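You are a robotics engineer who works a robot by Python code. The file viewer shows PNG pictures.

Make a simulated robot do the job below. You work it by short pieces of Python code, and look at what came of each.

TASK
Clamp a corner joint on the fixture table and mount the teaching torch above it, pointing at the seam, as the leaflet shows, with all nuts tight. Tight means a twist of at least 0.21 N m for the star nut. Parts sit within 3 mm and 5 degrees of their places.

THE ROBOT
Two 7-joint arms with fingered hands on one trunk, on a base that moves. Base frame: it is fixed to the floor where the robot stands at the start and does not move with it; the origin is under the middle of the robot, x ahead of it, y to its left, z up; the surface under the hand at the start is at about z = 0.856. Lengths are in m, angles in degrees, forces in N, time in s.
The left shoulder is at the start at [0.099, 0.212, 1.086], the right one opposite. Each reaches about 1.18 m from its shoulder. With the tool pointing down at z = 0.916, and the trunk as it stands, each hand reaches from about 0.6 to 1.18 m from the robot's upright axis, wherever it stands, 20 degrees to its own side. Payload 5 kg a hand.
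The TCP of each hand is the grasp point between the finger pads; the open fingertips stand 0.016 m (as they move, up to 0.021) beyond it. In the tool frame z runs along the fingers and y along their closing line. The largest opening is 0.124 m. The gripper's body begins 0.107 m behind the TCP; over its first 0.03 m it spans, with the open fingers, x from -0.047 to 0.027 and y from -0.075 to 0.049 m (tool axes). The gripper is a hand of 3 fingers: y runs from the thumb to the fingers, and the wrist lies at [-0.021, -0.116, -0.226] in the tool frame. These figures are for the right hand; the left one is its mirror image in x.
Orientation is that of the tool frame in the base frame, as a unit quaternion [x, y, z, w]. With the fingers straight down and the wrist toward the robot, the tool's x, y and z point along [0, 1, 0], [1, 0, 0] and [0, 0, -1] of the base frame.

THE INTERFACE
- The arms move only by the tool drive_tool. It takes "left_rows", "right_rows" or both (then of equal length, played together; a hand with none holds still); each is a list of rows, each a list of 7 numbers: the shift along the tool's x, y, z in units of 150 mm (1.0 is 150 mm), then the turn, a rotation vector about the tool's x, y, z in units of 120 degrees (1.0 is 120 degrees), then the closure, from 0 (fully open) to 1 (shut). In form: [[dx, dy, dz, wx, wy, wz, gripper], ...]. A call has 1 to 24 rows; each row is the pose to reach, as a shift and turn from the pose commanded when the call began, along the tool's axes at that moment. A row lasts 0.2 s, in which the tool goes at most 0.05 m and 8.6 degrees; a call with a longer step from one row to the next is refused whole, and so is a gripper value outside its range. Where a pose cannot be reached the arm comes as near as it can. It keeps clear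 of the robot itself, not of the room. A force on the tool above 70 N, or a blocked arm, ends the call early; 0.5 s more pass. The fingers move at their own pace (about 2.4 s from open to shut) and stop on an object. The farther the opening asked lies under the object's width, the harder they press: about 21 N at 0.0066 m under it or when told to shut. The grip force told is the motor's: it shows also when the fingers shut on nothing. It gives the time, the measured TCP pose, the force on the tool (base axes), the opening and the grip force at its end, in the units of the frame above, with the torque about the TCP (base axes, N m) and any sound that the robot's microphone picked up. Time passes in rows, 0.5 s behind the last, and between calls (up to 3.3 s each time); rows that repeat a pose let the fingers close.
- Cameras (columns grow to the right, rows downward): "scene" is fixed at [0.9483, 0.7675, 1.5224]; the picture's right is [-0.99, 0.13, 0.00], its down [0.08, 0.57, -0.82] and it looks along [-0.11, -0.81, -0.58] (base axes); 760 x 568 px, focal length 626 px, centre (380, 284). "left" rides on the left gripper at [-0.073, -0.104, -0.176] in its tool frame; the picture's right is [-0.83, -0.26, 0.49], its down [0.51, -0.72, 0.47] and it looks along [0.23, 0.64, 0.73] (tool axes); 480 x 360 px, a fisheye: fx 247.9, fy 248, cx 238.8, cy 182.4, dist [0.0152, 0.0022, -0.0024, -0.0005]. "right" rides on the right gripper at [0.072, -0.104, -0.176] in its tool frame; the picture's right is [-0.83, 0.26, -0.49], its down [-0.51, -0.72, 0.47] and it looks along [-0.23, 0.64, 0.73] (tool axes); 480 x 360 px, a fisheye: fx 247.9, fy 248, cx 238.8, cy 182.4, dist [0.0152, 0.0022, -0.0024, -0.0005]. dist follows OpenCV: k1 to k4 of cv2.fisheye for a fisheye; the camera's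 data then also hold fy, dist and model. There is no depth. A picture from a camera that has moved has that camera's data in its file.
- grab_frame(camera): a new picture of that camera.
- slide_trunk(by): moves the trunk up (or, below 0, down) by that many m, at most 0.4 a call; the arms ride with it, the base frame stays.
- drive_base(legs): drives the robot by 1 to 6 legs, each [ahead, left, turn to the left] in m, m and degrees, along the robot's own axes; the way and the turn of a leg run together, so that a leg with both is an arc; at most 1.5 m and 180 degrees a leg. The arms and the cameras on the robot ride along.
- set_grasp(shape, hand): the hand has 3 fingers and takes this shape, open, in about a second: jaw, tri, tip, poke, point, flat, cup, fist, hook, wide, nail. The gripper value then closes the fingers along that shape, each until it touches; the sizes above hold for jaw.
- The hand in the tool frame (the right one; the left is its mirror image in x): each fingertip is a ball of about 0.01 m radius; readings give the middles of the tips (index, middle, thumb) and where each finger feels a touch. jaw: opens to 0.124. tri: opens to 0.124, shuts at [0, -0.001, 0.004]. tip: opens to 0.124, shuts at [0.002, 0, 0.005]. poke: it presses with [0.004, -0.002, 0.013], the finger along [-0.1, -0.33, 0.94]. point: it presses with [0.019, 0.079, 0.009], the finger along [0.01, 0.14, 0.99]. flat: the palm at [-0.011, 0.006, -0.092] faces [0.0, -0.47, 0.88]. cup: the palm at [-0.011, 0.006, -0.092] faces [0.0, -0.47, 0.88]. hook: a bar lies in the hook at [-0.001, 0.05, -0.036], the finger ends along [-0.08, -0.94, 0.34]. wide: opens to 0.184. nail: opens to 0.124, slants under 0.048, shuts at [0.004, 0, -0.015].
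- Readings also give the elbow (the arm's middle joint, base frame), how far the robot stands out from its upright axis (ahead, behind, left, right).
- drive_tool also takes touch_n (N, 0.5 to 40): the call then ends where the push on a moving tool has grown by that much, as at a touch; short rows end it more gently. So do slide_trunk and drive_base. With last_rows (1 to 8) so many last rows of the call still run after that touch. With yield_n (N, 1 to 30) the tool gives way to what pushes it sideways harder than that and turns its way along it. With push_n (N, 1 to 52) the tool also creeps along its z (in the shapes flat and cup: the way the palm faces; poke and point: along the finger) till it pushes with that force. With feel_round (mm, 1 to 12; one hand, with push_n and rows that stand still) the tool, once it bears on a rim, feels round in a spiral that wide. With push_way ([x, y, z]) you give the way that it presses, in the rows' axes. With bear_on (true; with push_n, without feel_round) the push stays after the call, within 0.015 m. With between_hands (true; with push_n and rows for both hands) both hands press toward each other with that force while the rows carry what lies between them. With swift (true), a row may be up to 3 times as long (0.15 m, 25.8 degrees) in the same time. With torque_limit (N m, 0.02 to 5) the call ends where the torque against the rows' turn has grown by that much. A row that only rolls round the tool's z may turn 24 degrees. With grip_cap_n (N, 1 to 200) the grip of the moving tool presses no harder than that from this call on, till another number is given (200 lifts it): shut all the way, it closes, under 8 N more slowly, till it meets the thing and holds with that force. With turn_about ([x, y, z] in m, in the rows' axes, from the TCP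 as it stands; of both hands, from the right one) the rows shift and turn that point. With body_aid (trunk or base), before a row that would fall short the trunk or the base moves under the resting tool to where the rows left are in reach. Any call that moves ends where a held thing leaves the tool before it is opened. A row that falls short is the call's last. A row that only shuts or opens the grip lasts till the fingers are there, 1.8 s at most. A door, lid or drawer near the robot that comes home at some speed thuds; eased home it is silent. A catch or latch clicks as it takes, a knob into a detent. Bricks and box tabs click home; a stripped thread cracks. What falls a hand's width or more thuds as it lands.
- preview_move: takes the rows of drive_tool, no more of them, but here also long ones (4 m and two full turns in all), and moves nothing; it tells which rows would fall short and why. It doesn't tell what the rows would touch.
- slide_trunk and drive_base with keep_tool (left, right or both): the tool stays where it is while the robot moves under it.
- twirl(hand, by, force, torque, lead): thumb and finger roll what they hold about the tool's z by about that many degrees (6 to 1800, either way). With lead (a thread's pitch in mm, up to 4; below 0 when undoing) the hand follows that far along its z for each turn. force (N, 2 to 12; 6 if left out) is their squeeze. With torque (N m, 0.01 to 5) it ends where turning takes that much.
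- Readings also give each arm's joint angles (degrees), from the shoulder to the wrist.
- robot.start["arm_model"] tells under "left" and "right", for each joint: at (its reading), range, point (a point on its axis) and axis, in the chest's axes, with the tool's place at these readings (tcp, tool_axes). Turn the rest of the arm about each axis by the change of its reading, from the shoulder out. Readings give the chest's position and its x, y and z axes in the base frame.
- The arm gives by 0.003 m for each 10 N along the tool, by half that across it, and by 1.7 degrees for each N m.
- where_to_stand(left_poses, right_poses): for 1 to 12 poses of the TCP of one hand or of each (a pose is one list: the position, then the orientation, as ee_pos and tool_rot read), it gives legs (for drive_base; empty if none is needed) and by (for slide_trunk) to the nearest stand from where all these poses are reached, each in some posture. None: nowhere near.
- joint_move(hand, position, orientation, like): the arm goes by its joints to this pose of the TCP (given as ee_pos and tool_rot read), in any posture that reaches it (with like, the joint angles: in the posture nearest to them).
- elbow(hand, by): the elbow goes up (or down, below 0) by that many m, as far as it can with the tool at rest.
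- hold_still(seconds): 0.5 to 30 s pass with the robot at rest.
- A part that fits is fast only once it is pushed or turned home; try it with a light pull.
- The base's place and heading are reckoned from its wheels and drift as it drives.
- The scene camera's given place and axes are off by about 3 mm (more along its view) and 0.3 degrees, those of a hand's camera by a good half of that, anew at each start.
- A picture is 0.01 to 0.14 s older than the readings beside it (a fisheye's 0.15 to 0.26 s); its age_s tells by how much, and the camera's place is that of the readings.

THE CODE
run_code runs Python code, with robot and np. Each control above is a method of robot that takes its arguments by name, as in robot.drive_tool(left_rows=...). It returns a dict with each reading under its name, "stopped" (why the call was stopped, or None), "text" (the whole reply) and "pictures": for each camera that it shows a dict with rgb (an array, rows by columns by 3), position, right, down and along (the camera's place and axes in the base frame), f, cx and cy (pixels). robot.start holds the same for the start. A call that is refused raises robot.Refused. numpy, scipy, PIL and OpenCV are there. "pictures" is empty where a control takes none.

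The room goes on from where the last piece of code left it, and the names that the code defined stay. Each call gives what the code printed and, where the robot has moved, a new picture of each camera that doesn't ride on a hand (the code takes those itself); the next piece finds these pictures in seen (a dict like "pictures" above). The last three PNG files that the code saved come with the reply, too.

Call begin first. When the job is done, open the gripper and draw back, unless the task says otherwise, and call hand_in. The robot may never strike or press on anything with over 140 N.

Request:
begin()

```text
The code runs in /workdir/runs/start0.
clock: 0.0
left_ee_pos: [0.6998, 0.235, 1.1537]
left_tool_rot: [0.707, 0.707, 0.0, 0.0]
left_wrist_force: [0.2, 0.1, -0.2]
left_ft_torque: [-0.01, 0.01, 0.01]
left_grip_width: 0.1235
left_grasp_force: 0.0
left_shape: jaw
left_fingertips: [[-0.0093, 0.0717, 0.0042], [0.0157, 0.0716, 0.0054], [-0.0001, -0.0723, 0.0015]]
left_joint angles: [117.3, 45.2, -37.2, 113.0, 66.0, -115.2, 47.7]
left_elbow: [0.4544, 0.5384, 1.06]
right_ee_pos: [0.6013, -0.3453, 1.1596]
right_tool_rot: [0.707, 0.707, -0.001, 0.0]
right_wrist_force: [0.4, 0.2, -0.8]
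right_ft_torque: [0.02, -0.01, -0.01]
right_grip_width: 0.1234
right_grasp_force: 0.0
right_shape: jaw
right_fingertips: [[0.0091, 0.0706, 0.0038], [-0.0163, 0.0716, 0.005], [-0.0002, -0.0722, 0.002]]
right_joint angles: [39.7, 122.1, 20.3, 121.6, 105.4, -62.3, 42.8]
right_elbow: [0.1151, -0.6089, 1.3534]
trunk travel left (down, up): [-0.275, 0.288]
robot x, y, heading: [0.0029, 0.0009, 0.1]
stands out: [0.796, 0.297, 0.632, 0.708]
chest position: [0.0805, 0.0006, 1.0981]
chest axes: [[0.8074, 0.0, -0.59], [0.0, 1.0, 0.0], [0.59, 0.0, 0.8074]]
at 0 s; pictures: scene
```

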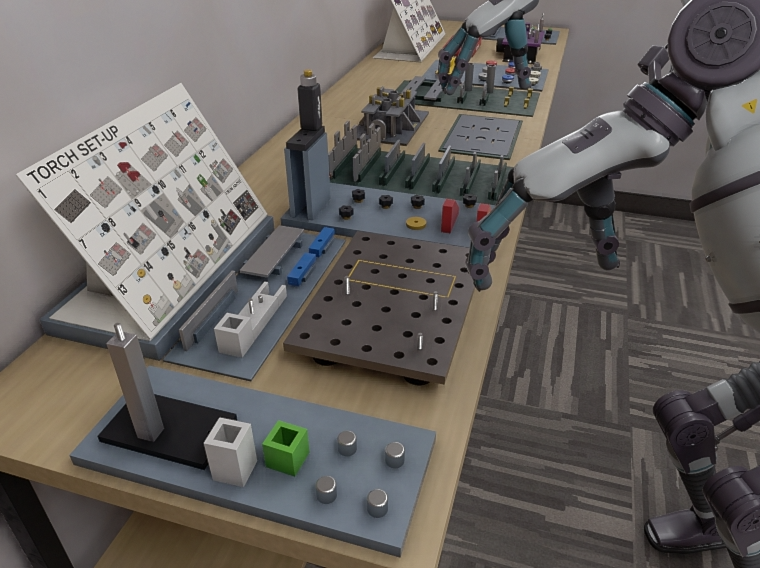

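```python
from PIL import Image
import cv2, json
print(robot.start.keys())
print(robot.start['arm_model'])
def save(p,name,scale=1):
    im=Image.fromarray(np.asarray(p['rgb']).astype(np.uint8))
    if scale!=1: im=im.resize((int(im.width*scale),int(im.height*scale)),Image.LANCZOS)
    im.save(name)
r=robot.grab_frame(camera='left'); print(r.keys(), r['text'])
pl=r['pictures']['left']; print({k:v for k,v in pl.items() if k!='rgb'})
r=robot.grab_frame(camera='right'); pr=r['pictures']['right']
save(pl,'l.png',2); save(pr,'r.png',2)
ps=robot.start['pictures']['scene']
Image.fromarray(ps['rgb']).crop((0,70,290,350)).resize((1160,1120),Image.LANCZOS).save('s.png')
```

```text
dict_keys(['stopped', 'text', 'clock', 'left_ee_pos', 'left_tool_rot', 'left_wrist_force', 'left_ft_torque', 'left_grip_width', 'left_grasp_force', 'left_shape', 'left_fingertips', 'left_joint angles', 'left_elbow', 'right_ee_pos', 'right_tool_rot', 'right_wrist_force', 'right_ft_torque', 'right_grip_width', 'right_grasp_force', 'right_shape', 'right_fingertips', 'right_joint angles', 'right_elbow', 'trunk travel left (down, up)', 'robot x, y, heading', 'stands out', 'chest position', 'chest axes', 'pictures', 'arm_model'])
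{'left': {'at': [117.34, 45.19, -37.2, 112.98, 65.96, -115.17, 47.68], 'range': [[-66.0, 170.0], [-23.0, 147.0], [-147.0, 147.0], [2.0, 144.0], [-164.0, 164.0], [-115.0, 115.0], [-172.0, 172.0]], 'point': [[0.02, 0.1279, 0.0], [0.02, 0.2117, 0.0], [0.1098, 0.3135, 0.0465], [0.32, 0.5358, 0.1873], [0.3084, 0.4587, 0.3105], [0.2392, 0.2577, 0.5227], [0.2918, 0.2577, 0.5067]], 'axis': [[0.0, -1.0, 0.0], [-0.4593, 0.0, 0.8883], [-0.6261, -0.7094, -0.3237], [0.7796, -0.5614, -0.2775], [0.2305, 0.6692, -0.7064], [-0.2142, -0.6732, -0.7077], [-0.9571, 0.0, 0.2897]], 'slides': [False, False, False, False, False, False, False], 'tcp': [0.4657, 0.2364, 0.4089], 'tool_axes': [[0.0, 1.0, 0.0], [0.8074, 0.0, 0.59], [0.59, 0.0, -0.8074]]}, 'right': {'at': [39.67, 122.11, 20.29, 121.64, 105.36, -62.31, 42.77], 'range': [[-66.0, 170.0], [-23.0, 147.0], [-147.0, 147.0], [2.0, 144.0], [-164.0, 164.0], [-115.0, 115.0], [-172.0, 172.0]], 'point': [[0.02, -0.128, 0.0], [0.02, -0.2117, 0.0], [-0.0287, -0.3333, 0.0587], [-0.1232, -0.6103, 0.2254], [-0.034, -0.5478, 0.3223], [0.156, -0.3672, 0.4688], [0.2087, -0.3672, 0.4528]], 'axis': [[0.0, -1.0, 0.0], [-0.7697, 0.0, -0.6384], [-0.3394, -0.847, 0.4092], [-0.7741, 0.4986, 0.39], [0.633, 0.6013, 0.4877], [0.1968, -0.7342, 0.6499], [0.9571, 0.0001, -0.2897]], 'slides': [False, False, False, False, False, False, False], 'tcp': [0.3826, -0.3458, 0.355], 'tool_axes': [[-0.0001, 1.0, 0.0001], [0.8073, 0.0, 0.5901], [0.5901, 0.0001, -0.8073]]}}
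dict_keys(['stopped', 'text', 'taken', 'pictures']) taken
{'position': array([0.5963, 0.1651, 1.3287]), 'right': array([-0.2615, -0.8302, -0.4923]), 'down': array([-0.7217,  0.5069, -0.4715]), 'along': array([ 0.641 ,  0.232 , -0.7316]), 'f': 247.9, 'cx': 238.8, 'cy': 182.4, 'fy': 248.0, 'dist': array([ 0.0152,  0.0022, -0.0024, -0.0005]), 'model': 'fisheye', 'age_s': 0.22}
at 0 s; pictures: l.png, r.png, s.png
```

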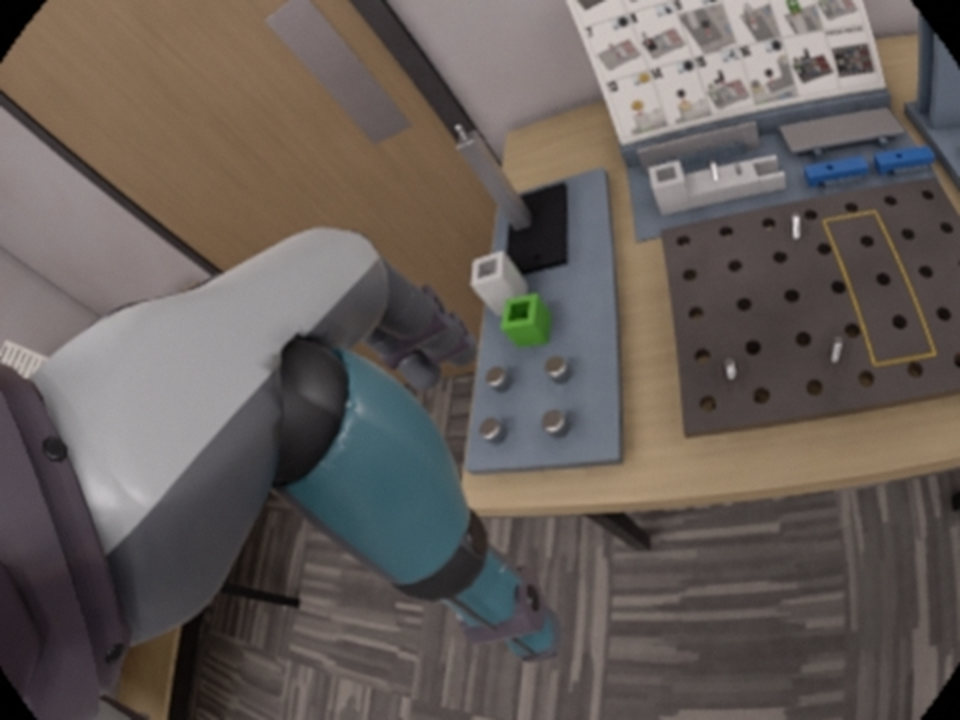

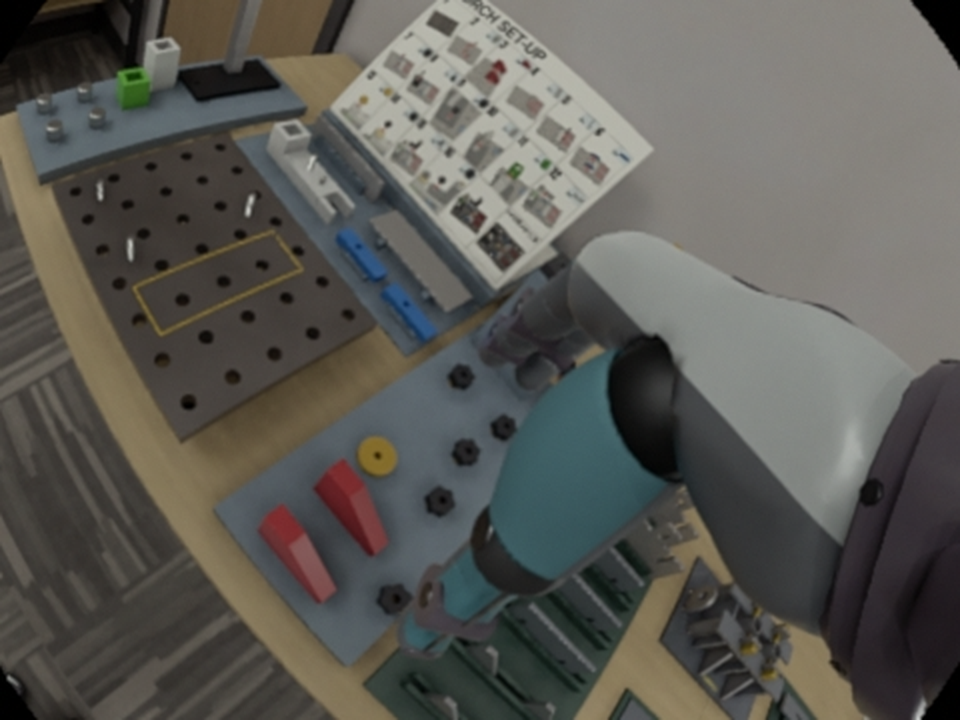

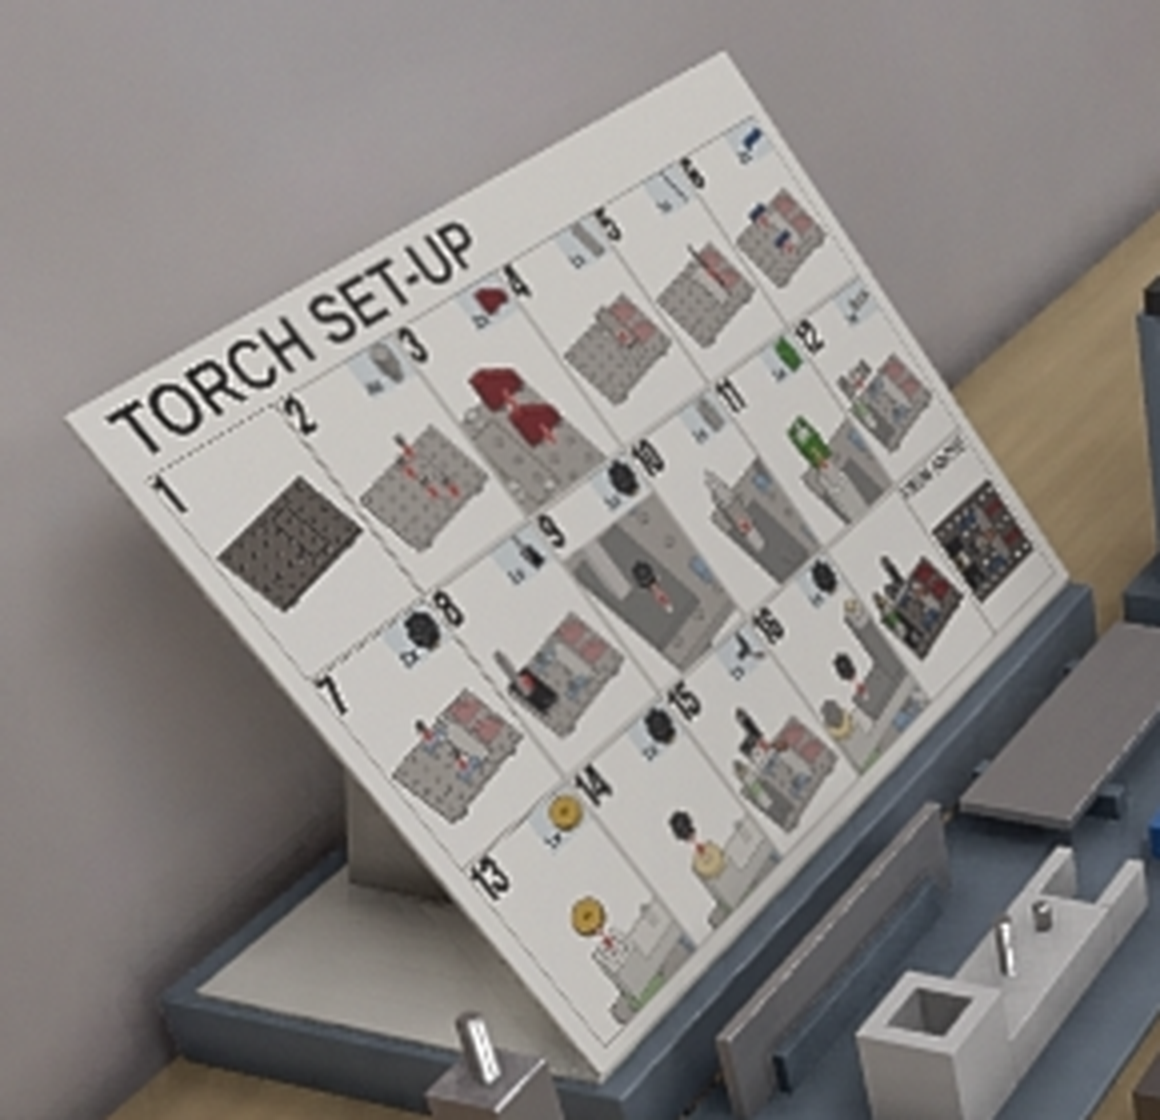

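```python
from scipy.spatial.transform import Rotation as Rot, Slerp
from scipy.optimize import least_squares
np.set_printoptions(precision=4,suppress=True,linewidth=150)
def ray(p,u,v):
    x=(u-p['cx'])/p['f']; y=(v-p['cy'])/p.get('fy',p['f'])
    if p.get('model')=='fisheye':
        td=np.hypot(x,y); k=p['dist']; t=td
        for _ in range(20):
            t=td/(1+k[0]*t**2+k[1]*t**4+k[2]*t**6+k[3]*t**8)
        s=np.sin(t)/max(td,1e-9); d=np.array([x*s,y*s,np.cos(t)])
    else:
        d=np.array([x,y,1.]); d/=np.linalg.norm(d)
    return np.array(p['position']), d[0]*np.array(p['right'])+d[1]*np.array(p['down'])+d[2]*np.array(p['along'])
def proj(p,P):
    P=np.asarray(P,float)
    d=P-np.array(p['position'])
    x=d@np.array(p['right']); y=d@np.array(p['down']); z=d@np.array(p['along'])
    if p.get('model')=='fisheye':
        r=np.hypot(x,y); t=np.arctan2(r,z); k=p['dist']
        td=t*(1+k[0]*t**2+k[1]*t**4+k[2]*t**6+k[3]*t**8)
        s=td/np.maximum(r,1e-12)
        return np.stack([p['cx']+p['f']*x*s,p['cy']+p['fy']*y*s],-1)
    return np.stack([p['cx']+p['f']*x/z,p['cy']+p['f']*y/z],-1)
def onz(p,u,v,z):
    o,d=ray(p,u,v); return o+d*(z-o[2])/d[2]
def tri(obs):
    A=np.zeros((3,3)); b=np.zeros(3)
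    for p,u,v in obs:
        o,d=ray(p,u,v); M=np.eye(3)-np.outer(d,d); A+=M; b+=M@o
    X=np.linalg.solve(A,b)
    return X,[np.round(proj(p,X)-[u,v],1).tolist() for p,u,v in obs]
print({k:v for k,v in ps.items() if k!='rgb'})
print('leaf BL',tri([(ps,151,339),(pl,621/2,143/2),(pr,330/2,110/2)]))
print('leaf BR',tri([(ps,267,215),(pl,886/2,87/2),(pr,497/2,289/2)]))
print('leaf TR',tri([(ps,181,83),(pr,653/2,149/2)]))
print('tab near-left',tri([(ps,445,377),(pl,686/2,432/2),(pr,54/2,182/2)]))
print('tab far-left',tri([(ps,284,343),(pl,661/2,231/2),(pr,228/2,133/2)]))
print('tab far-right',tri([(ps,357,231),(pr,375/2,324/2)]))
```

```text
{'position': array([0.9483, 0.7675, 1.5224]), 'right': array([-0.9914,  0.1311,  0.    ]), 'down': array([ 0.0758,  0.5728, -0.8162]), 'along': array([-0.107 , -0.8091, -0.5778]), 'f': 626.5, 'cx': 380.0, 'cy': 284.0, 'age_s': 0.046}
leaf BL (array([ 1.2059, -0.0244,  0.8849]), [[-0.3, 0.1], [0.9, 1.2], [0.6, -1.1]])
leaf BR (array([ 1.0304, -0.405 ,  0.8862]), [[0.3, -1.0], [-0.8, 0.2], [0.1, 0.5]])
leaf TR (array([ 1.167 , -0.4651,  1.146 ]), [[0.0, 0.0], [0.0, -0.0]])
tab near-left (array([0.773 , 0.1376, 0.9041]), [[-0.5, -0.6], [-0.7, -0.8], [-0.8, 0.9]])
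tab far-left (array([0.9974, 0.0339, 0.903 ]), [[0.1, 0.0], [0.1, 0.2], [0.1, -0.2]])
tab far-right (array([ 0.8525, -0.2825,  0.9009]), [[1.0, 0.9], [0.9, -0.7]])
at 0 s; pictures: none, as the robot has not moved
```

```python
th=np.radians(-24.7); U=np.array([np.cos(th),np.sin(th),0]); V=np.array([-np.sin(th),np.cos(th),0])
def uv(P): return np.round([P@U,P@V,P[2]],3)
for n,(a,b,z) in dict(edge1=(441,566,.856),edge2=(567,30,.856),edge3=(493,330,.856),pin1=(346,437,.885),pin2=(395,449,.885),pin3=(326,484,.885),pin4=(376,497,.885),green=(286,432,.91),white=(229,430,.92),post=(148,432,.88),yellow=(416,222,.875),red=(450,205,.91),nut=(346,210,.88),torchstand=(305,218,.87),arm=(233,322,.91),blue=(302,262,.885),plate=(273,250,.88)).items():
    print(n,onz(ps,a,b,z),uv(onz(ps,a,b,z)))
print(robot.start['text'][:300])
print([m for m in dir(robot) if not m.startswith('_')])
```

```text
edge1 [0.8289 0.3878 0.856 ] [0.591 0.699 0.856]
edge2 [-0.2222 -1.9376  0.856 ] [ 0.608 -1.853  0.856]
edge3 [ 0.6554 -0.0093  0.856 ] [0.599 0.265 0.856]
pin1 [0.9199 0.2128 0.885 ] [0.747 0.578 0.885]
pin2 [0.8592 0.2408 0.885 ] [0.68  0.578 0.885]
pin3 [0.9503 0.2828 0.885 ] [0.745 0.654 0.885]
pin4 [0.8925 0.309  0.885 ] [0.682 0.654 0.885]
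green [0.9957 0.2164 0.91  ] [0.814 0.613 0.91 ]
white [1.0657 0.2128 0.92  ] [0.879 0.639 0.92 ]
post [1.1801 0.1653 0.88  ] [1.003 0.643 0.88 ]
yellow [ 0.725  -0.3504  0.875 ] [ 0.805 -0.015  0.875]
red [ 0.6551 -0.3502  0.91  ] [ 0.742 -0.044  0.91 ]
nut [ 0.8654 -0.412   0.88  ] [ 0.958 -0.013  0.88 ]
torchstand [ 0.9532 -0.4066  0.87  ] [1.036 0.029 0.87 ]
arm [ 1.0754 -0.0185  0.91  ] [0.985 0.433 0.91 ]
blue [ 0.9643 -0.2139  0.885 ] [0.965 0.209 0.885]
plate [ 1.0184 -0.2711  0.88  ] [1.039 0.179 0.88 ]
clock: 0.0
left_ee_pos: [0.6998, 0.235, 1.1537]
left_tool_rot: [0.707, 0.707, 0.0, 0.0]
left_wrist_force: [0.2, 0.1, -0.2]
left_ft_torque: [-0.01, 0.01, 0.01]
left_grip_width: 0.1235
left_grasp_force: 0.0
left_shape: jaw
left_fingertips: [[-0.0093, 0.0717, 0.0042], [0.0157, 0.0716, 0.0054], [-0.0001
['Refused', 'start']
at 0 s; pictures: none, as the robot has not moved
```

```python
r=robot.drive_base(legs=[[0,0,-24.8],[0,0.29,0]])
print(r['text'])
last=r
```

```text
clock: 4.8
left_ee_pos: [0.8552, 0.1811, 1.1534]
left_tool_rot: [0.842, 0.539, 0.0, 0.0]
left_wrist_force: [-0.4, -0.4, 0.8]
left_ft_torque: [0.01, 0.04, -0.02]
left_grip_width: 0.1235
left_grasp_force: 0.1
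left_shape: jaw
left_fingertips: [[-0.0093, 0.0717, 0.0042], [0.0157, 0.0716, 0.0054], [-0.0001, -0.0723, 0.0015]]
left_joint angles: [117.3, 45.2, -37.2, 113.0, 66.0, -115.2, 47.7]
left_elbow: [0.7549, 0.5578, 1.0623]
right_ee_pos: [0.5218, -0.305, 1.1594]
right_tool_rot: [0.842, 0.54, 0.0, 0.0]
right_wrist_force: [0.7, -0.3, 0.4]
right_ft_torque: [0.01, -0.01, -0.02]
right_grip_width: 0.1241
right_grasp_force: 0.1
right_shape: jaw
right_fingertips: [[0.0091, 0.0706, 0.0038], [-0.0163, 0.0716, 0.005], [-0.0002, -0.0722, 0.002]]
right_joint angles: [39.7, 122.1, 20.3, 121.6, 105.4, -62.3, 42.8]
right_elbow: [-0.0293, -0.3417, 1.3541]
trunk travel left (down, up): [-0.275, 0.288]
robot x, y, heading: [0.1176, 0.2595, -24.5]
stands out: [0.796, 0.297, 0.633, 0.707]
chest position: [0.1954, 0.2253, 1.0987]
chest axes: [[0.7331, -0.3382, -0.59], [0.4186, 0.9082, -0.0005], [0.536, -0.2466, 0.8074]]
at 5 s; pictures: scene
```

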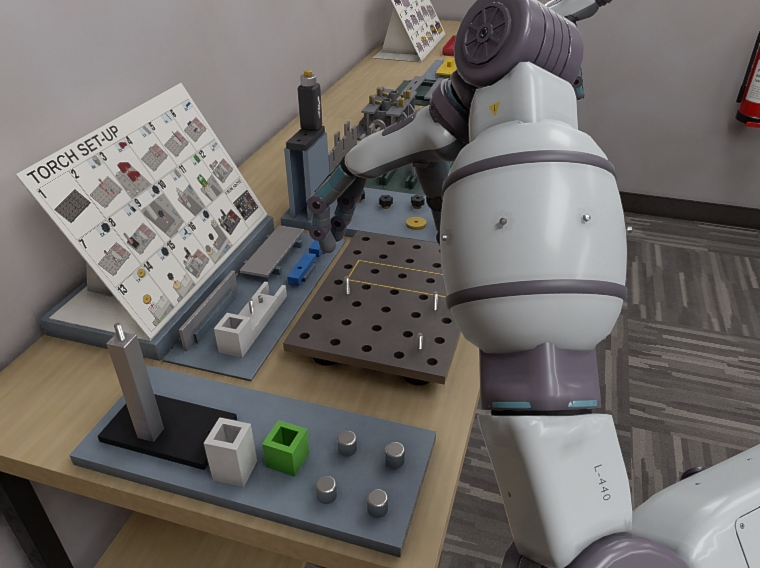

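```python
import pickle
RW=Rot.from_euler('z',24.7,degrees=True); OW=np.array([0.1176,0.2595,0.])
def toW(P): return RW.apply(np.asarray(P,float)-OW)
def toB(P): return RW.inv().apply(np.asarray(P,float))+OW
def picW(p):
    q=dict(p); q['position']=toW(p['position'])
    for k in('right','down','along'): q[k]=RW.apply(np.array(p[k],float))
    return q
S={'r':last,'grip':{'left':0.,'right':0.}}
def upd(r):
    if 'left_ee_pos' in r: S['r']=r
    return r
def pose(h,r=None):
    r=r or S['r']; return toW(r[h+'_ee_pos']), RW*Rot.from_quat(r[h+'_tool_rot'])
R0=Rot.from_matrix(np.array([[0,1,0],[1,0,0],[0,0,-1.]]).T)
def Rd(yaw=0,pitch=0,roll=0):
    # yaw about W z; pitch>0: fingers point forward (about tool x); roll about tool y
    return Rot.from_euler('z',yaw,degrees=True)*R0*Rot.from_euler('x',-pitch,degrees=True)*Rot.from_euler('y',roll,degrees=True)
def ypr(R):
    m=(R0.inv()*R).as_euler('ZXY',degrees=True); return np.array([-m[0],-m[1],m[2]])
def st(h,r=None):
    r=r or S['r']; p,R=pose(h,r)
    print(h,'t',r['clock'],'p',np.round(p,4),'ypr',np.round(ypr(R),1),'F',np.round(RW.apply(r[h+'_wrist_force']),1),'T',np.round(RW.apply(r[h+'_ft_torque']),2),'w',r[h+'_grip_width'],'gf',r[h+'_grasp_force'],'elb',np.round(toW(r[h+'_elbow']),2),'q',r[h+'_joint angles'],'STOP:' if r['stopped'] else '',r['stopped'] or '')
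def mkrows(p0,Ra,p1,Rb,g,step=0.04,ang=7.5,n=None):
    d=Ra.inv().apply(p1-p0); w=(Ra.inv()*Rb).as_rotvec()
    n=n or max(1,int(np.ceil(max(np.linalg.norm(d)/step,np.degrees(np.linalg.norm(w))/ang))))
    return [list(map(float,np.r_[d*(i/n)/0.15,np.degrees(w)*(i/n)/120,g])) for i in range(1,n+1)]
def extra(r):
    known=('clock','left_','right_','trunk','robot x','stands','chest')
    return [l for l in r['text'].split('\n') if not l.startswith(known) or 'touch' in l]
def go(h,p=None,R=None,g=None,step=0.04,ang=7.5,hold=0,quiet=False,**kw):
    if g is not None: S['grip'][h]=g
    g=S['grip'][h]
    p0,Ra=pose(h); p=p0 if p is None else np.array(p,float); R=Ra if R is None else R
    while True:
        p0,Ra=pose(h)
        rows=mkrows(p0,Ra,p,R,g,step,ang); done=len(rows)+hold<=24
        rows=(rows+[rows[-1]]*hold) if done else rows[:min(24,len(rows)-1)]
        r=upd(robot.drive_tool(**{h+'_rows':rows},**kw))
        if done or r['stopped']: break
        if np.linalg.norm(pose(h)[0]-p0)<1e-3 and (pose(h)[1].inv()*Ra).magnitude()<0.01: break
    if not quiet or r['stopped']:
        st(h); e=extra(r)
        if e: print('   ',e)
    return r
def prev(h,p,R):
    p0,Ra=pose(h); rows=mkrows(p0,Ra,np.array(p,float),R,S['grip'][h],n=12)
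    return robot.preview_move(**{h+'_rows':rows})
PICS=[]
def cam(c):
    r=robot.grab_frame(camera=c); p=picW(r['pictures'][c]); p['cam']=c; p['id']=len(PICS)
    if c!='scene':
        p['tcp'],p['R']=pose(c)
    PICS.append(p); return p
pl=cam('left'); pr=cam('right')
CAMT={}
for h,p in(('left',pl),('right',pr)):
    t,R=pose(h); CAMT[h]=(R.inv().apply(p['position']-t),R.inv().apply(np.array([p['right'],p['down'],p['along']])))
    print(CAMT[h]); st(h)
save(pl,'l.png',2); save(pr,'r.png',2)
print(Rd(10,20,5).as_matrix(), ypr(Rd(10,20,5)))
print(prev('left',[1.0,0.1,1.1],Rd(0,17)))
```

```text
(array([-0.0712, -0.1059, -0.1753]), array([[-0.8302, -0.2616,  0.4924],
       [ 0.5072, -0.7208,  0.4724],
       [ 0.2314,  0.642 ,  0.731 ]]))
left t 4.8 p [0.7029 0.237  1.1534] ypr [-0. -0.  0.] F [-0.2 -0.5  0.8] T [-0.01  0.04 -0.02] w 0.1235 gf 0.1 elb [0.45 0.54 1.06] q [117.3, 45.2, -37.2, 113.0, 66.0, -115.2, 47.7]  
(array([ 0.072 , -0.1042, -0.1764]), array([[-0.8302,  0.26  , -0.4931],
       [-0.5061, -0.7225,  0.4711],
       [-0.2337,  0.6406,  0.7314]]))
right t 4.8 p [ 0.6031 -0.344   1.1594] ypr [ 0. -0.  0.] F [0.8 0.  0.4] T [ 0.01 -0.   -0.02] w 0.1241 gf 0.1 elb [ 0.12 -0.61  1.35] q [39.7, 122.1, 20.3, 121.6, 105.4, -62.3, 42.8]  
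[[-0.2023  0.9254  0.3204]
 [ 0.9759  0.1632  0.145 ]
 [ 0.0819  0.342  -0.9361]] [10. 20.  5.]
{'stopped': None, 'text': 'every row is in reach\nleft fingertips at the last pose, as now bent (base frame): [[1.127, -0.104, 1.117], [1.138, -0.082, 1.116], [1.006, -0.039, 1.077]]', 'every row is in reach': '', 'left fingertips at the last pose, as now bent (base frame)': [[1.127, -0.104, 1.117], [1.138, -0.082, 1.116], [1.006, -0.039, 1.077]], 'pictures': {}}
at 5 s; pictures: scene, l.png, r.png
```

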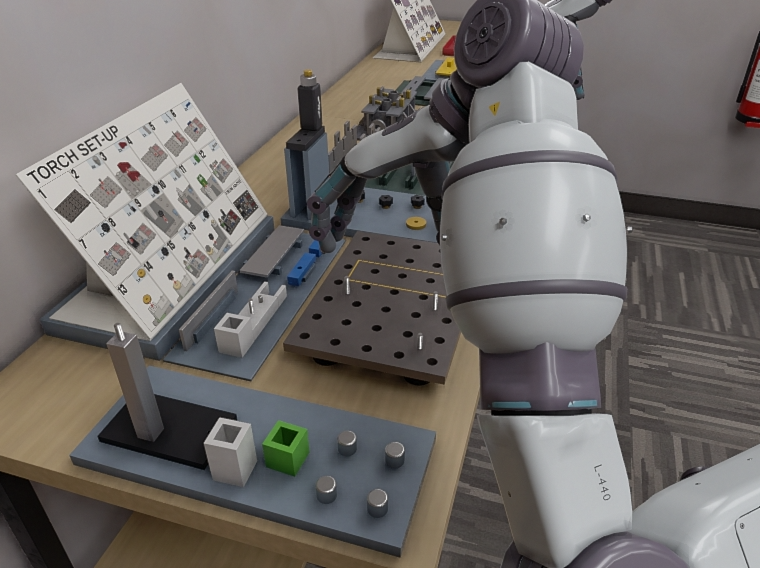

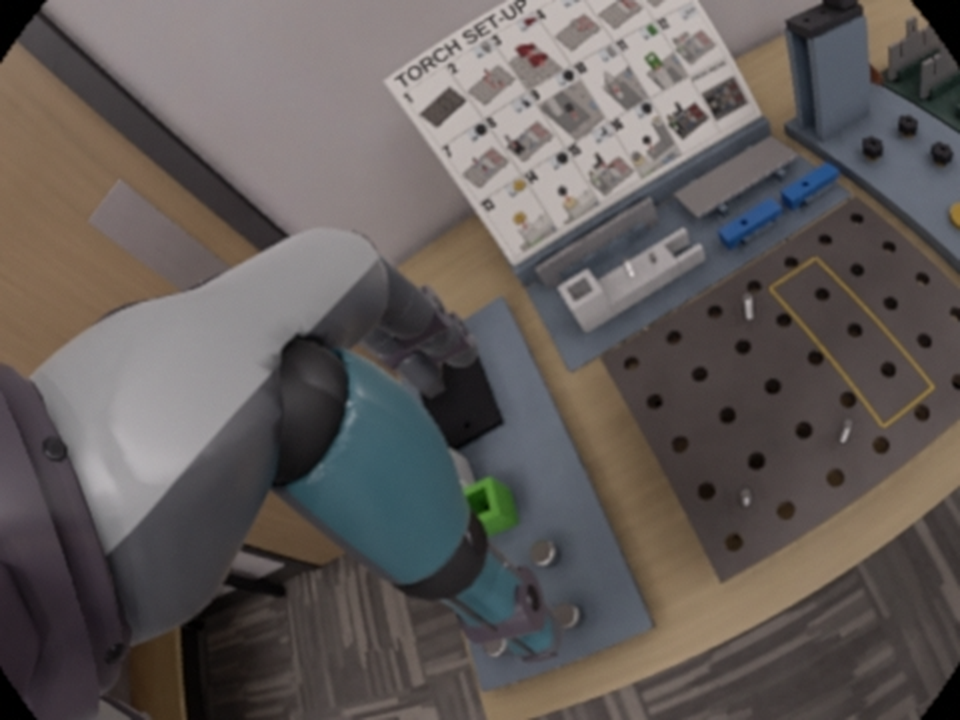

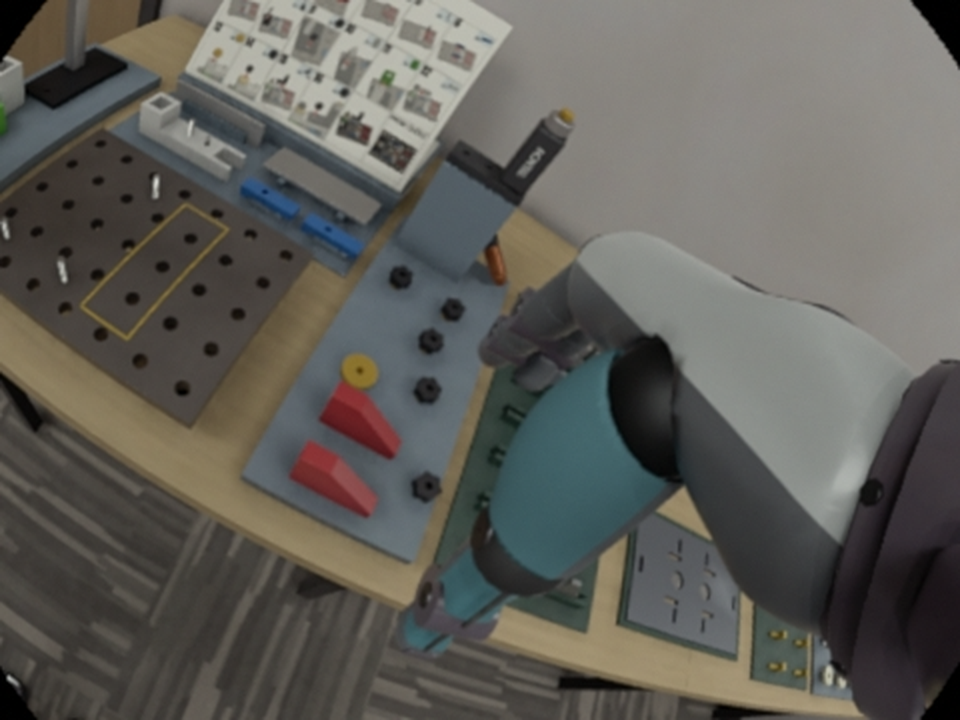

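```python
r=upd(robot.set_grasp(shape='fist',hand='left'))
print(r['left_fingertips'])
go('left',[1.03,0.13,1.06],Rd(0,17))
pl=cam('left'); save(pl,'l.png',2)
```

```text
[[-0.0093, -0.008, -0.0658], [0.0137, -0.0087, -0.0667], [-0.0258, 0.0246, -0.0231]]
left t 8.7 p [1.0259 0.1311 1.0612] ypr [-0.1 16.5 -0.2] F [ 0.1 -0.2  0.1] T [-0.03 -0.01  0.02] w 0.0 gf 0.0 elb [0.54 0.4  1.05] q [119.4, 27.3, -57.5, 76.4, 40.8, -75.5, 39.9]  
    ["left joints allow a turn about the tool's z of: [100.0, -110.0]"]
at 9 s; pictures: scene, l.png
```

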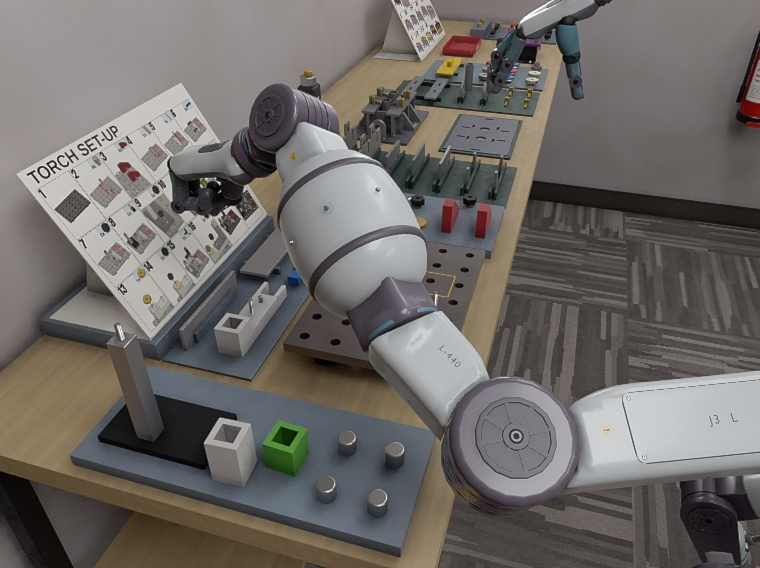

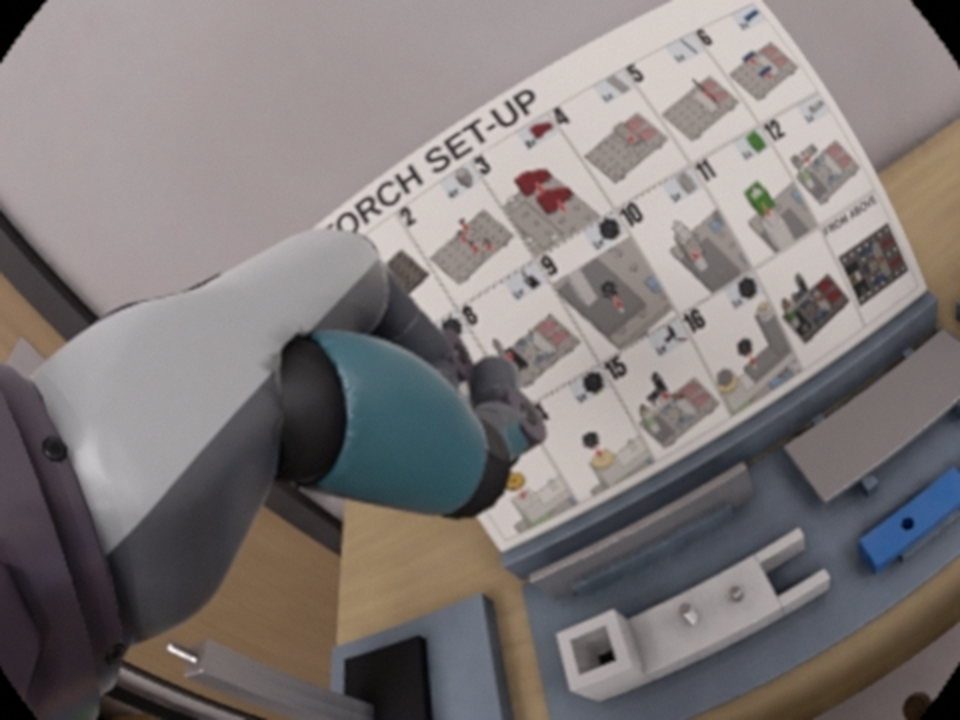

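```python
import itertools
LBL=toW([1.2059,-0.0244,0.8849]); LBR=toW([1.0304,-0.405,0.8862]); LTR=toW([1.167,-0.4651,1.146])
print(LBL,LBR,LTR, proj(pl,np.array([LBL,LBR,LTR]))*2)
la=(LBR-LBL); LW=np.linalg.norm(la); la/=LW; lb=LTR-LBR; lb-=la*(lb@la); LH=np.linalg.norm(lb); lb/=LH; ln=np.cross(la,lb); print(LW,LH,ln)
FIST=np.array(list(itertools.product([-0.037,0.037],[-0.065,0.052],[-0.159,-0.013])))
def leafview(h,a,b,yaw,pitch,spin,margin=0.018):
    T=LBL+la*a+lb*b
    R=Rot.from_rotvec(ln*np.radians(spin))*Rd(yaw,pitch)
    rel=R.apply(FIST-CAMT[h][0]); d=(-(rel@ln)).max()+margin
    C=T+ln*d; p=C-R.apply(CAMT[h][0])
    return p,R,d,(C+rel)[:,2].min()
for a,b in[(0.24,0.2),(0.31,0.2),(0.38,0.2),(0.24,0.12),(0.31,0.12),(0.38,0.12),(0.35,0.07)]:
  for spin in(0,-20,-35):
    p,R,d,zm=leafview('left',a,b,40,20,spin); print(a,b,spin,p,ypr(R).round(),round(d,3),round(zm,3),prev('left',p,R)['text'][:60])
```

```text
[1.1074 0.1968 0.8849] [ 1.107  -0.2223  0.8862] [ 1.2562 -0.2198  1.146 ] [[515.4113 546.5336]
 [935.4394 286.7215]
 [747.2002 -27.1521]]
0.419116093701972 0.29960692382736115 [-0.8672  0.0024  0.498 ]
0.24 0.2 0 [1.1244 0.1148 1.0218] [40. 20.  0.] 0.183 1.012 every row is in reach
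left fingertips at the last pose, as n
0.24 0.2 -20 [1.1534 0.1304 1.0722] [23. 29. 16.] 0.183 1.042 every row is in reach
left fingertips at the last pose, as n
0.24 0.2 -35 [1.176  0.1284 1.1115] [ 8. 33. 31.] 0.183 1.07 every row is in reach
left fingertips at the last pose, as n
0.31 0.2 0 [1.1243 0.0448 1.022 ] [40. 20.  0.] 0.183 1.012 every row is in reach
left fingertips at the last pose, as n
0.31 0.2 -20 [1.1534 0.0604 1.0725] [23. 29. 16.] 0.183 1.043 left hand would fall short: row 12 (row 12: the arm is stret
0.31 0.2 -35 [1.1759 0.0584 1.1117] [ 8. 33. 31.] 0.183 1.07 left hand would fall short: row 12 (row 12: the arm is stret
0.38 0.2 0 [ 1.1243 -0.0252  1.0222] [40. 20.  0.] 0.183 1.012 left hand would fall short: row 12 (row 12: the arm is stret
0.38 0.2 -20 [ 1.1533 -0.0096  1.0727] [23. 29. 16.] 0.183 1.043 left hand would fall short: row 11, 12 (row 11: the arm is s
0.38 0.2 -35 [ 1.1759 -0.0116  1.1119] [ 8. 33. 31.] 0.183 1.07 left hand would fall short: row 11, 12 (row 11: the arm is s
0.24 0.12 0 [1.0846 0.1146 0.9524] [40. 20.  0.] 0.183 0.942 every row is in reach
left fingertips at the last pose, as n
0.24 0.12 -20 [1.1136 0.1302 1.0029] [23. 29. 16.] 0.183 0.973 every row is in reach
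left fingertips at the last pose, as n
0.24 0.12 -35 [1.1361 0.1282 1.0421] [ 8. 33. 31.] 0.183 1.0 every row is in reach
left fingertips at the last pose, as n
0.31 0.12 0 [1.0845 0.0446 0.9526] [40. 20.  0.] 0.183 0.943 every row is in reach
left fingertips at the last pose, as n
0.31 0.12 -20 [1.1135 0.0602 1.0031] [23. 29. 16.] 0.183 0.973 every row is in reach
left fingertips at the last pose, as n
0.31 0.12 -35 [1.1361 0.0582 1.0424] [ 8. 33. 31.] 0.183 1.001 every row is in reach
left fingertips at the last pose, as n
0.38 0.12 0 [ 1.0844 -0.0254  0.9528] [40. 20.  0.] 0.183 0.943 every row is in reach
left fingertips at the last pose, as n
0.38 0.12 -20 [ 1.1135 -0.0098  1.0033] [23. 29. 16.] 0.183 0.974 every row is in reach
left fingertips at the last pose, as n
0.38 0.12 -35 [ 1.136  -0.0118  1.0426] [ 8. 33. 31.] 0.183 1.001 every row is in reach
left fingertips at the last pose, as n
0.35 0.07 0 [1.0596 0.0045 0.9094] [40. 20.  0.] 0.183 0.899 every row is in reach
left fingertips at the last pose, as n
0.35 0.07 -20 [1.0886 0.0201 0.9599] [23. 29. 16.] 0.183 0.93 every row is in reach
left fingertips at the last pose, as n
0.35 0.07 -35 [1.1111 0.0181 0.9991] [ 8. 33. 31.] 0.183 0.957 every row is in reach
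left fingertips at the last pose, as n
at 9 s; pictures: scene
```

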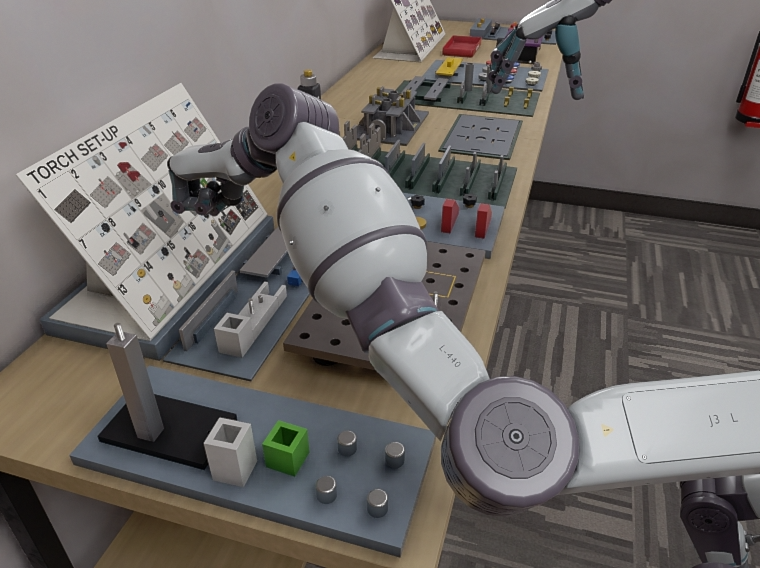

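```python
print('torch top',tri([(picW(ps),307,74),(pr,567/2,116/2)]))
print('post top',tri([(picW(ps),118,326),(pl,172/2,651/2)]))
def rect(p,O,ea,eb,a0,a1,b0,b1,res,interp=cv2.INTER_CUBIC):
    aa,bb=np.meshgrid(np.arange(a0,a1,res),np.arange(b1,b0,-res))
    P=O+aa[...,None]*ea+bb[...,None]*eb
    m=proj(p,P).astype(np.float32)
    return cv2.remap(np.asarray(p['rgb']).astype(np.uint8),m[...,0],m[...,1],interp)
def sv(a,name): Image.fromarray(np.clip(a,0,255).astype(np.uint8)).save(name)
p,R,d,zm=leafview('left',0.21,0.17,40,20,-15,0.02)
print(p,'wrist',p+R.apply([0.021,-0.116,-0.226]))
go('left',p+ln*0.04,R); go('left',p,R,step=0.02,touch_n=4)
LV=[cam('left')]
save(LV[-1],'l.png',2); sv(rect(LV[-1],LBL,la,lb,0.08,0.34,0.05,0.27,0.00022),'rect.png')
```

```text
torch top (array([ 1.0436, -0.3309,  1.1497]), [[0.1, 0.1], [0.0, -0.1]])
post top (array([0.9938, 0.3624, 1.0652]), [[1.6, 1.3], [-0.8, -1.6]])
[1.1293 0.1583 1.0341] wrist [0.9584 0.0396 1.1813]
left t 10.3 p [1.0996 0.1596 1.0546] ypr [28.2 27.8 11.7] F [-0.4  0.1 -0.1] T [ 0.01 -0.   -0.03] w 0.0 gf 0.0 elb [0.58 0.28 1.09] q [124.8, 12.6, -69.1, 54.1, 13.3, -85.7, 59.3]  
    ["left joints allow a turn about the tool's z of: [90.0, -40.0]"]
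left t 12.2 p [1.1272 0.157  1.0362] ypr [27.6 27.2 11.9] F [-1.2 -0.2  0.6] T [ 0.   -0.03 -0.01] w 0.0 gf 0.1 elb [0.58 0.25 1.09] q [125.7, 8.9, -70.8, 44.7, 14.4, -79.9, 58.8]  
    ["left joints allow a turn about the tool's z of: [80.0, -30.0]"]
at 12 s; pictures: scene, l.png, rect.png
```

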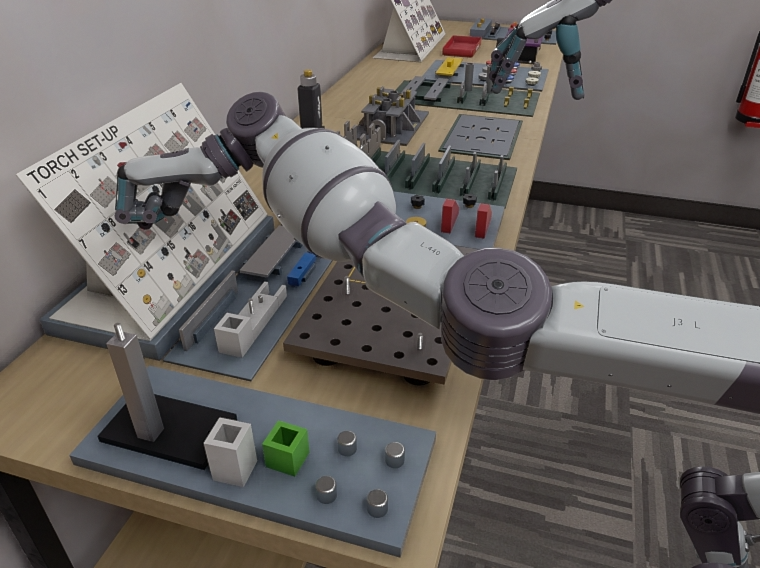

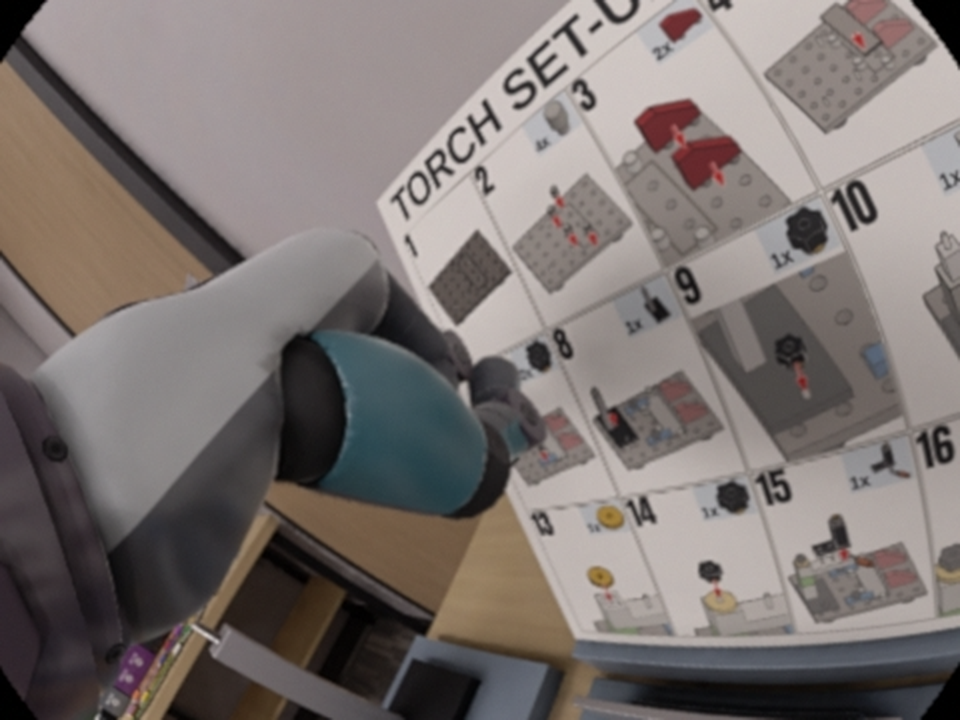

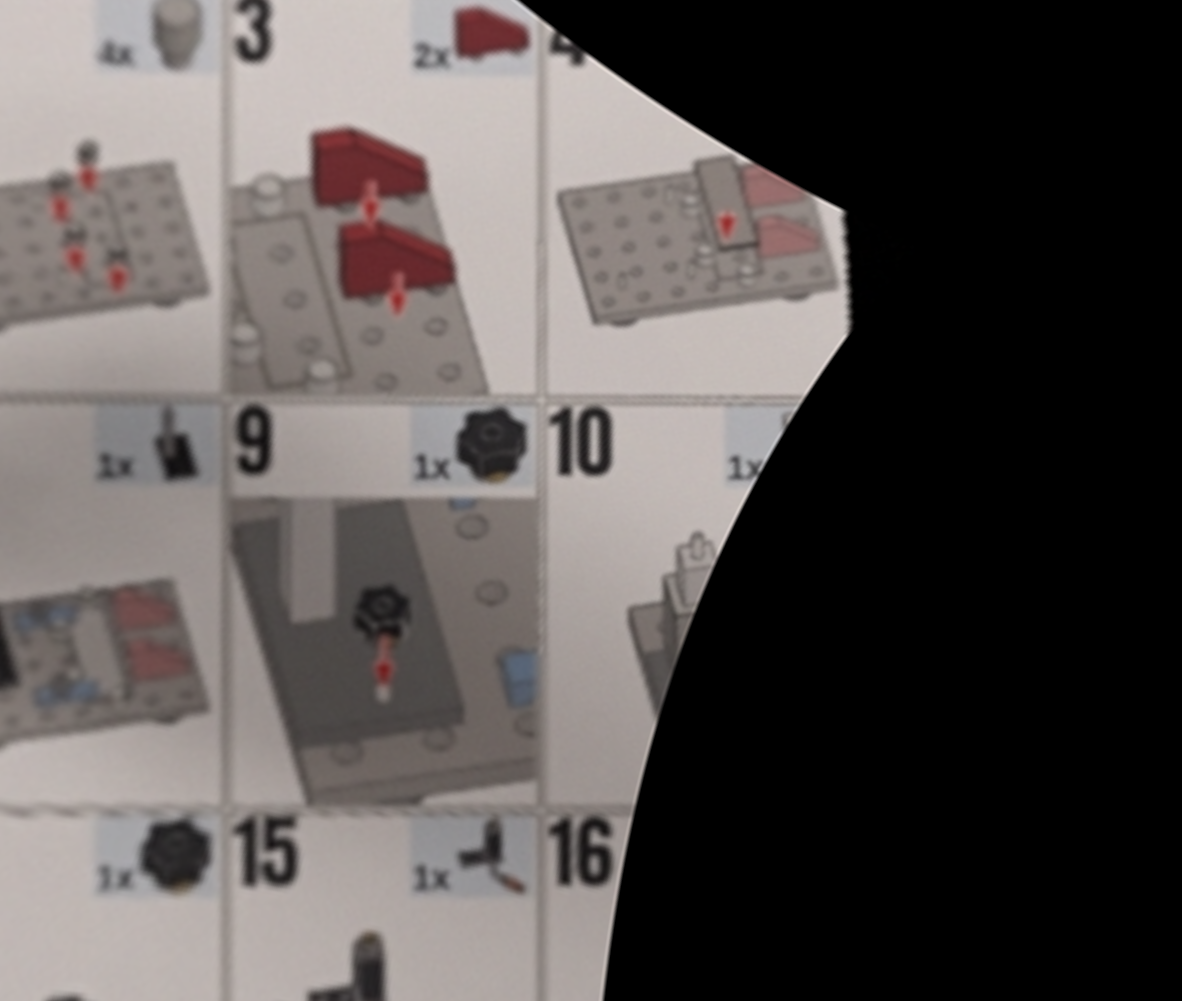

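```python
def lv(h,a,b,yaw,pitch,spin,margin=0.02):
    p,R,d,zm=leafview(h,a,b,yaw,pitch,spin,margin); assert zm>0.945,zm
    t=prev(h,p,R)['text'].split('\n')[0]
    print(a,b,t[:150])
    go(h,p+ln*0.012,R,step=0.03,quiet=True); go(h,p,R,step=0.02,touch_n=4)
    LV.append(cam(h)); return LV[-1]
q=lv('left',0.29,0.215,38,22,-5); sv(rect(q,LBL,la,lb,0.14,0.36,0.09,0.28,0.00019),'r1.png')
q=lv('left',0.365,0.19,35,22,-5); sv(rect(q,LBL,la,lb,0.21,0.43,0.07,0.28,0.00019),'r2.png')
q=lv('left',0.38,0.085,38,22,-30); sv(rect(q,LBL,la,lb,0.21,0.43,0.0,0.18,0.00019),'r3.png')
```

```text
0.29 0.215 every row is in reach
left t 15.1 p [1.1434 0.068  1.055 ] ypr [34.  24.   3.5] F [0.  0.4 0.5] T [-0.01 -0.   -0.02] w 0.0 gf 0.2 elb [0.57 0.13 1.13] q [130.1, -5.6, -68.0, 22.8, 16.2, -74.3, 62.9]  
    ["left joints allow a turn about the tool's z of: [70.0, 0.0]"]
0.365 0.19 every row is in reach
left t 17.4 p [ 1.1304 -0.0106  1.038 ] ypr [31.4 24.   3.6] F [ 0.6 -0.1 -1. ] T [-0.01 -0.03 -0.02] w 0.0 gf 0.1 elb [0.56 0.06 1.14] q [132.5, -14.6, -80.7, 12.1, 28.6, -69.5, 64.5]  
    ["left joints allow a turn about the tool's z of: [70.0, 0.0]"]
0.38 0.085 every row is in reach
left t 20.2 p [ 1.115  -0.0133  1.0059] ypr [10.6 32.8 26.4] F [ 0.2  0.2 -0.1] T [ 0.02 -0.    0.02] w 0.0 gf 0.0 elb [0.58 0.14 1.11] q [128.6, -3.8, -90.0, 39.5, 18.5, -76.6, 61.3]  
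    ["left joints allow a turn about the tool's z of: [80.0, -20.0]"]
at 20 s; pictures: scene, r1.png, r2.png, r3.png
```

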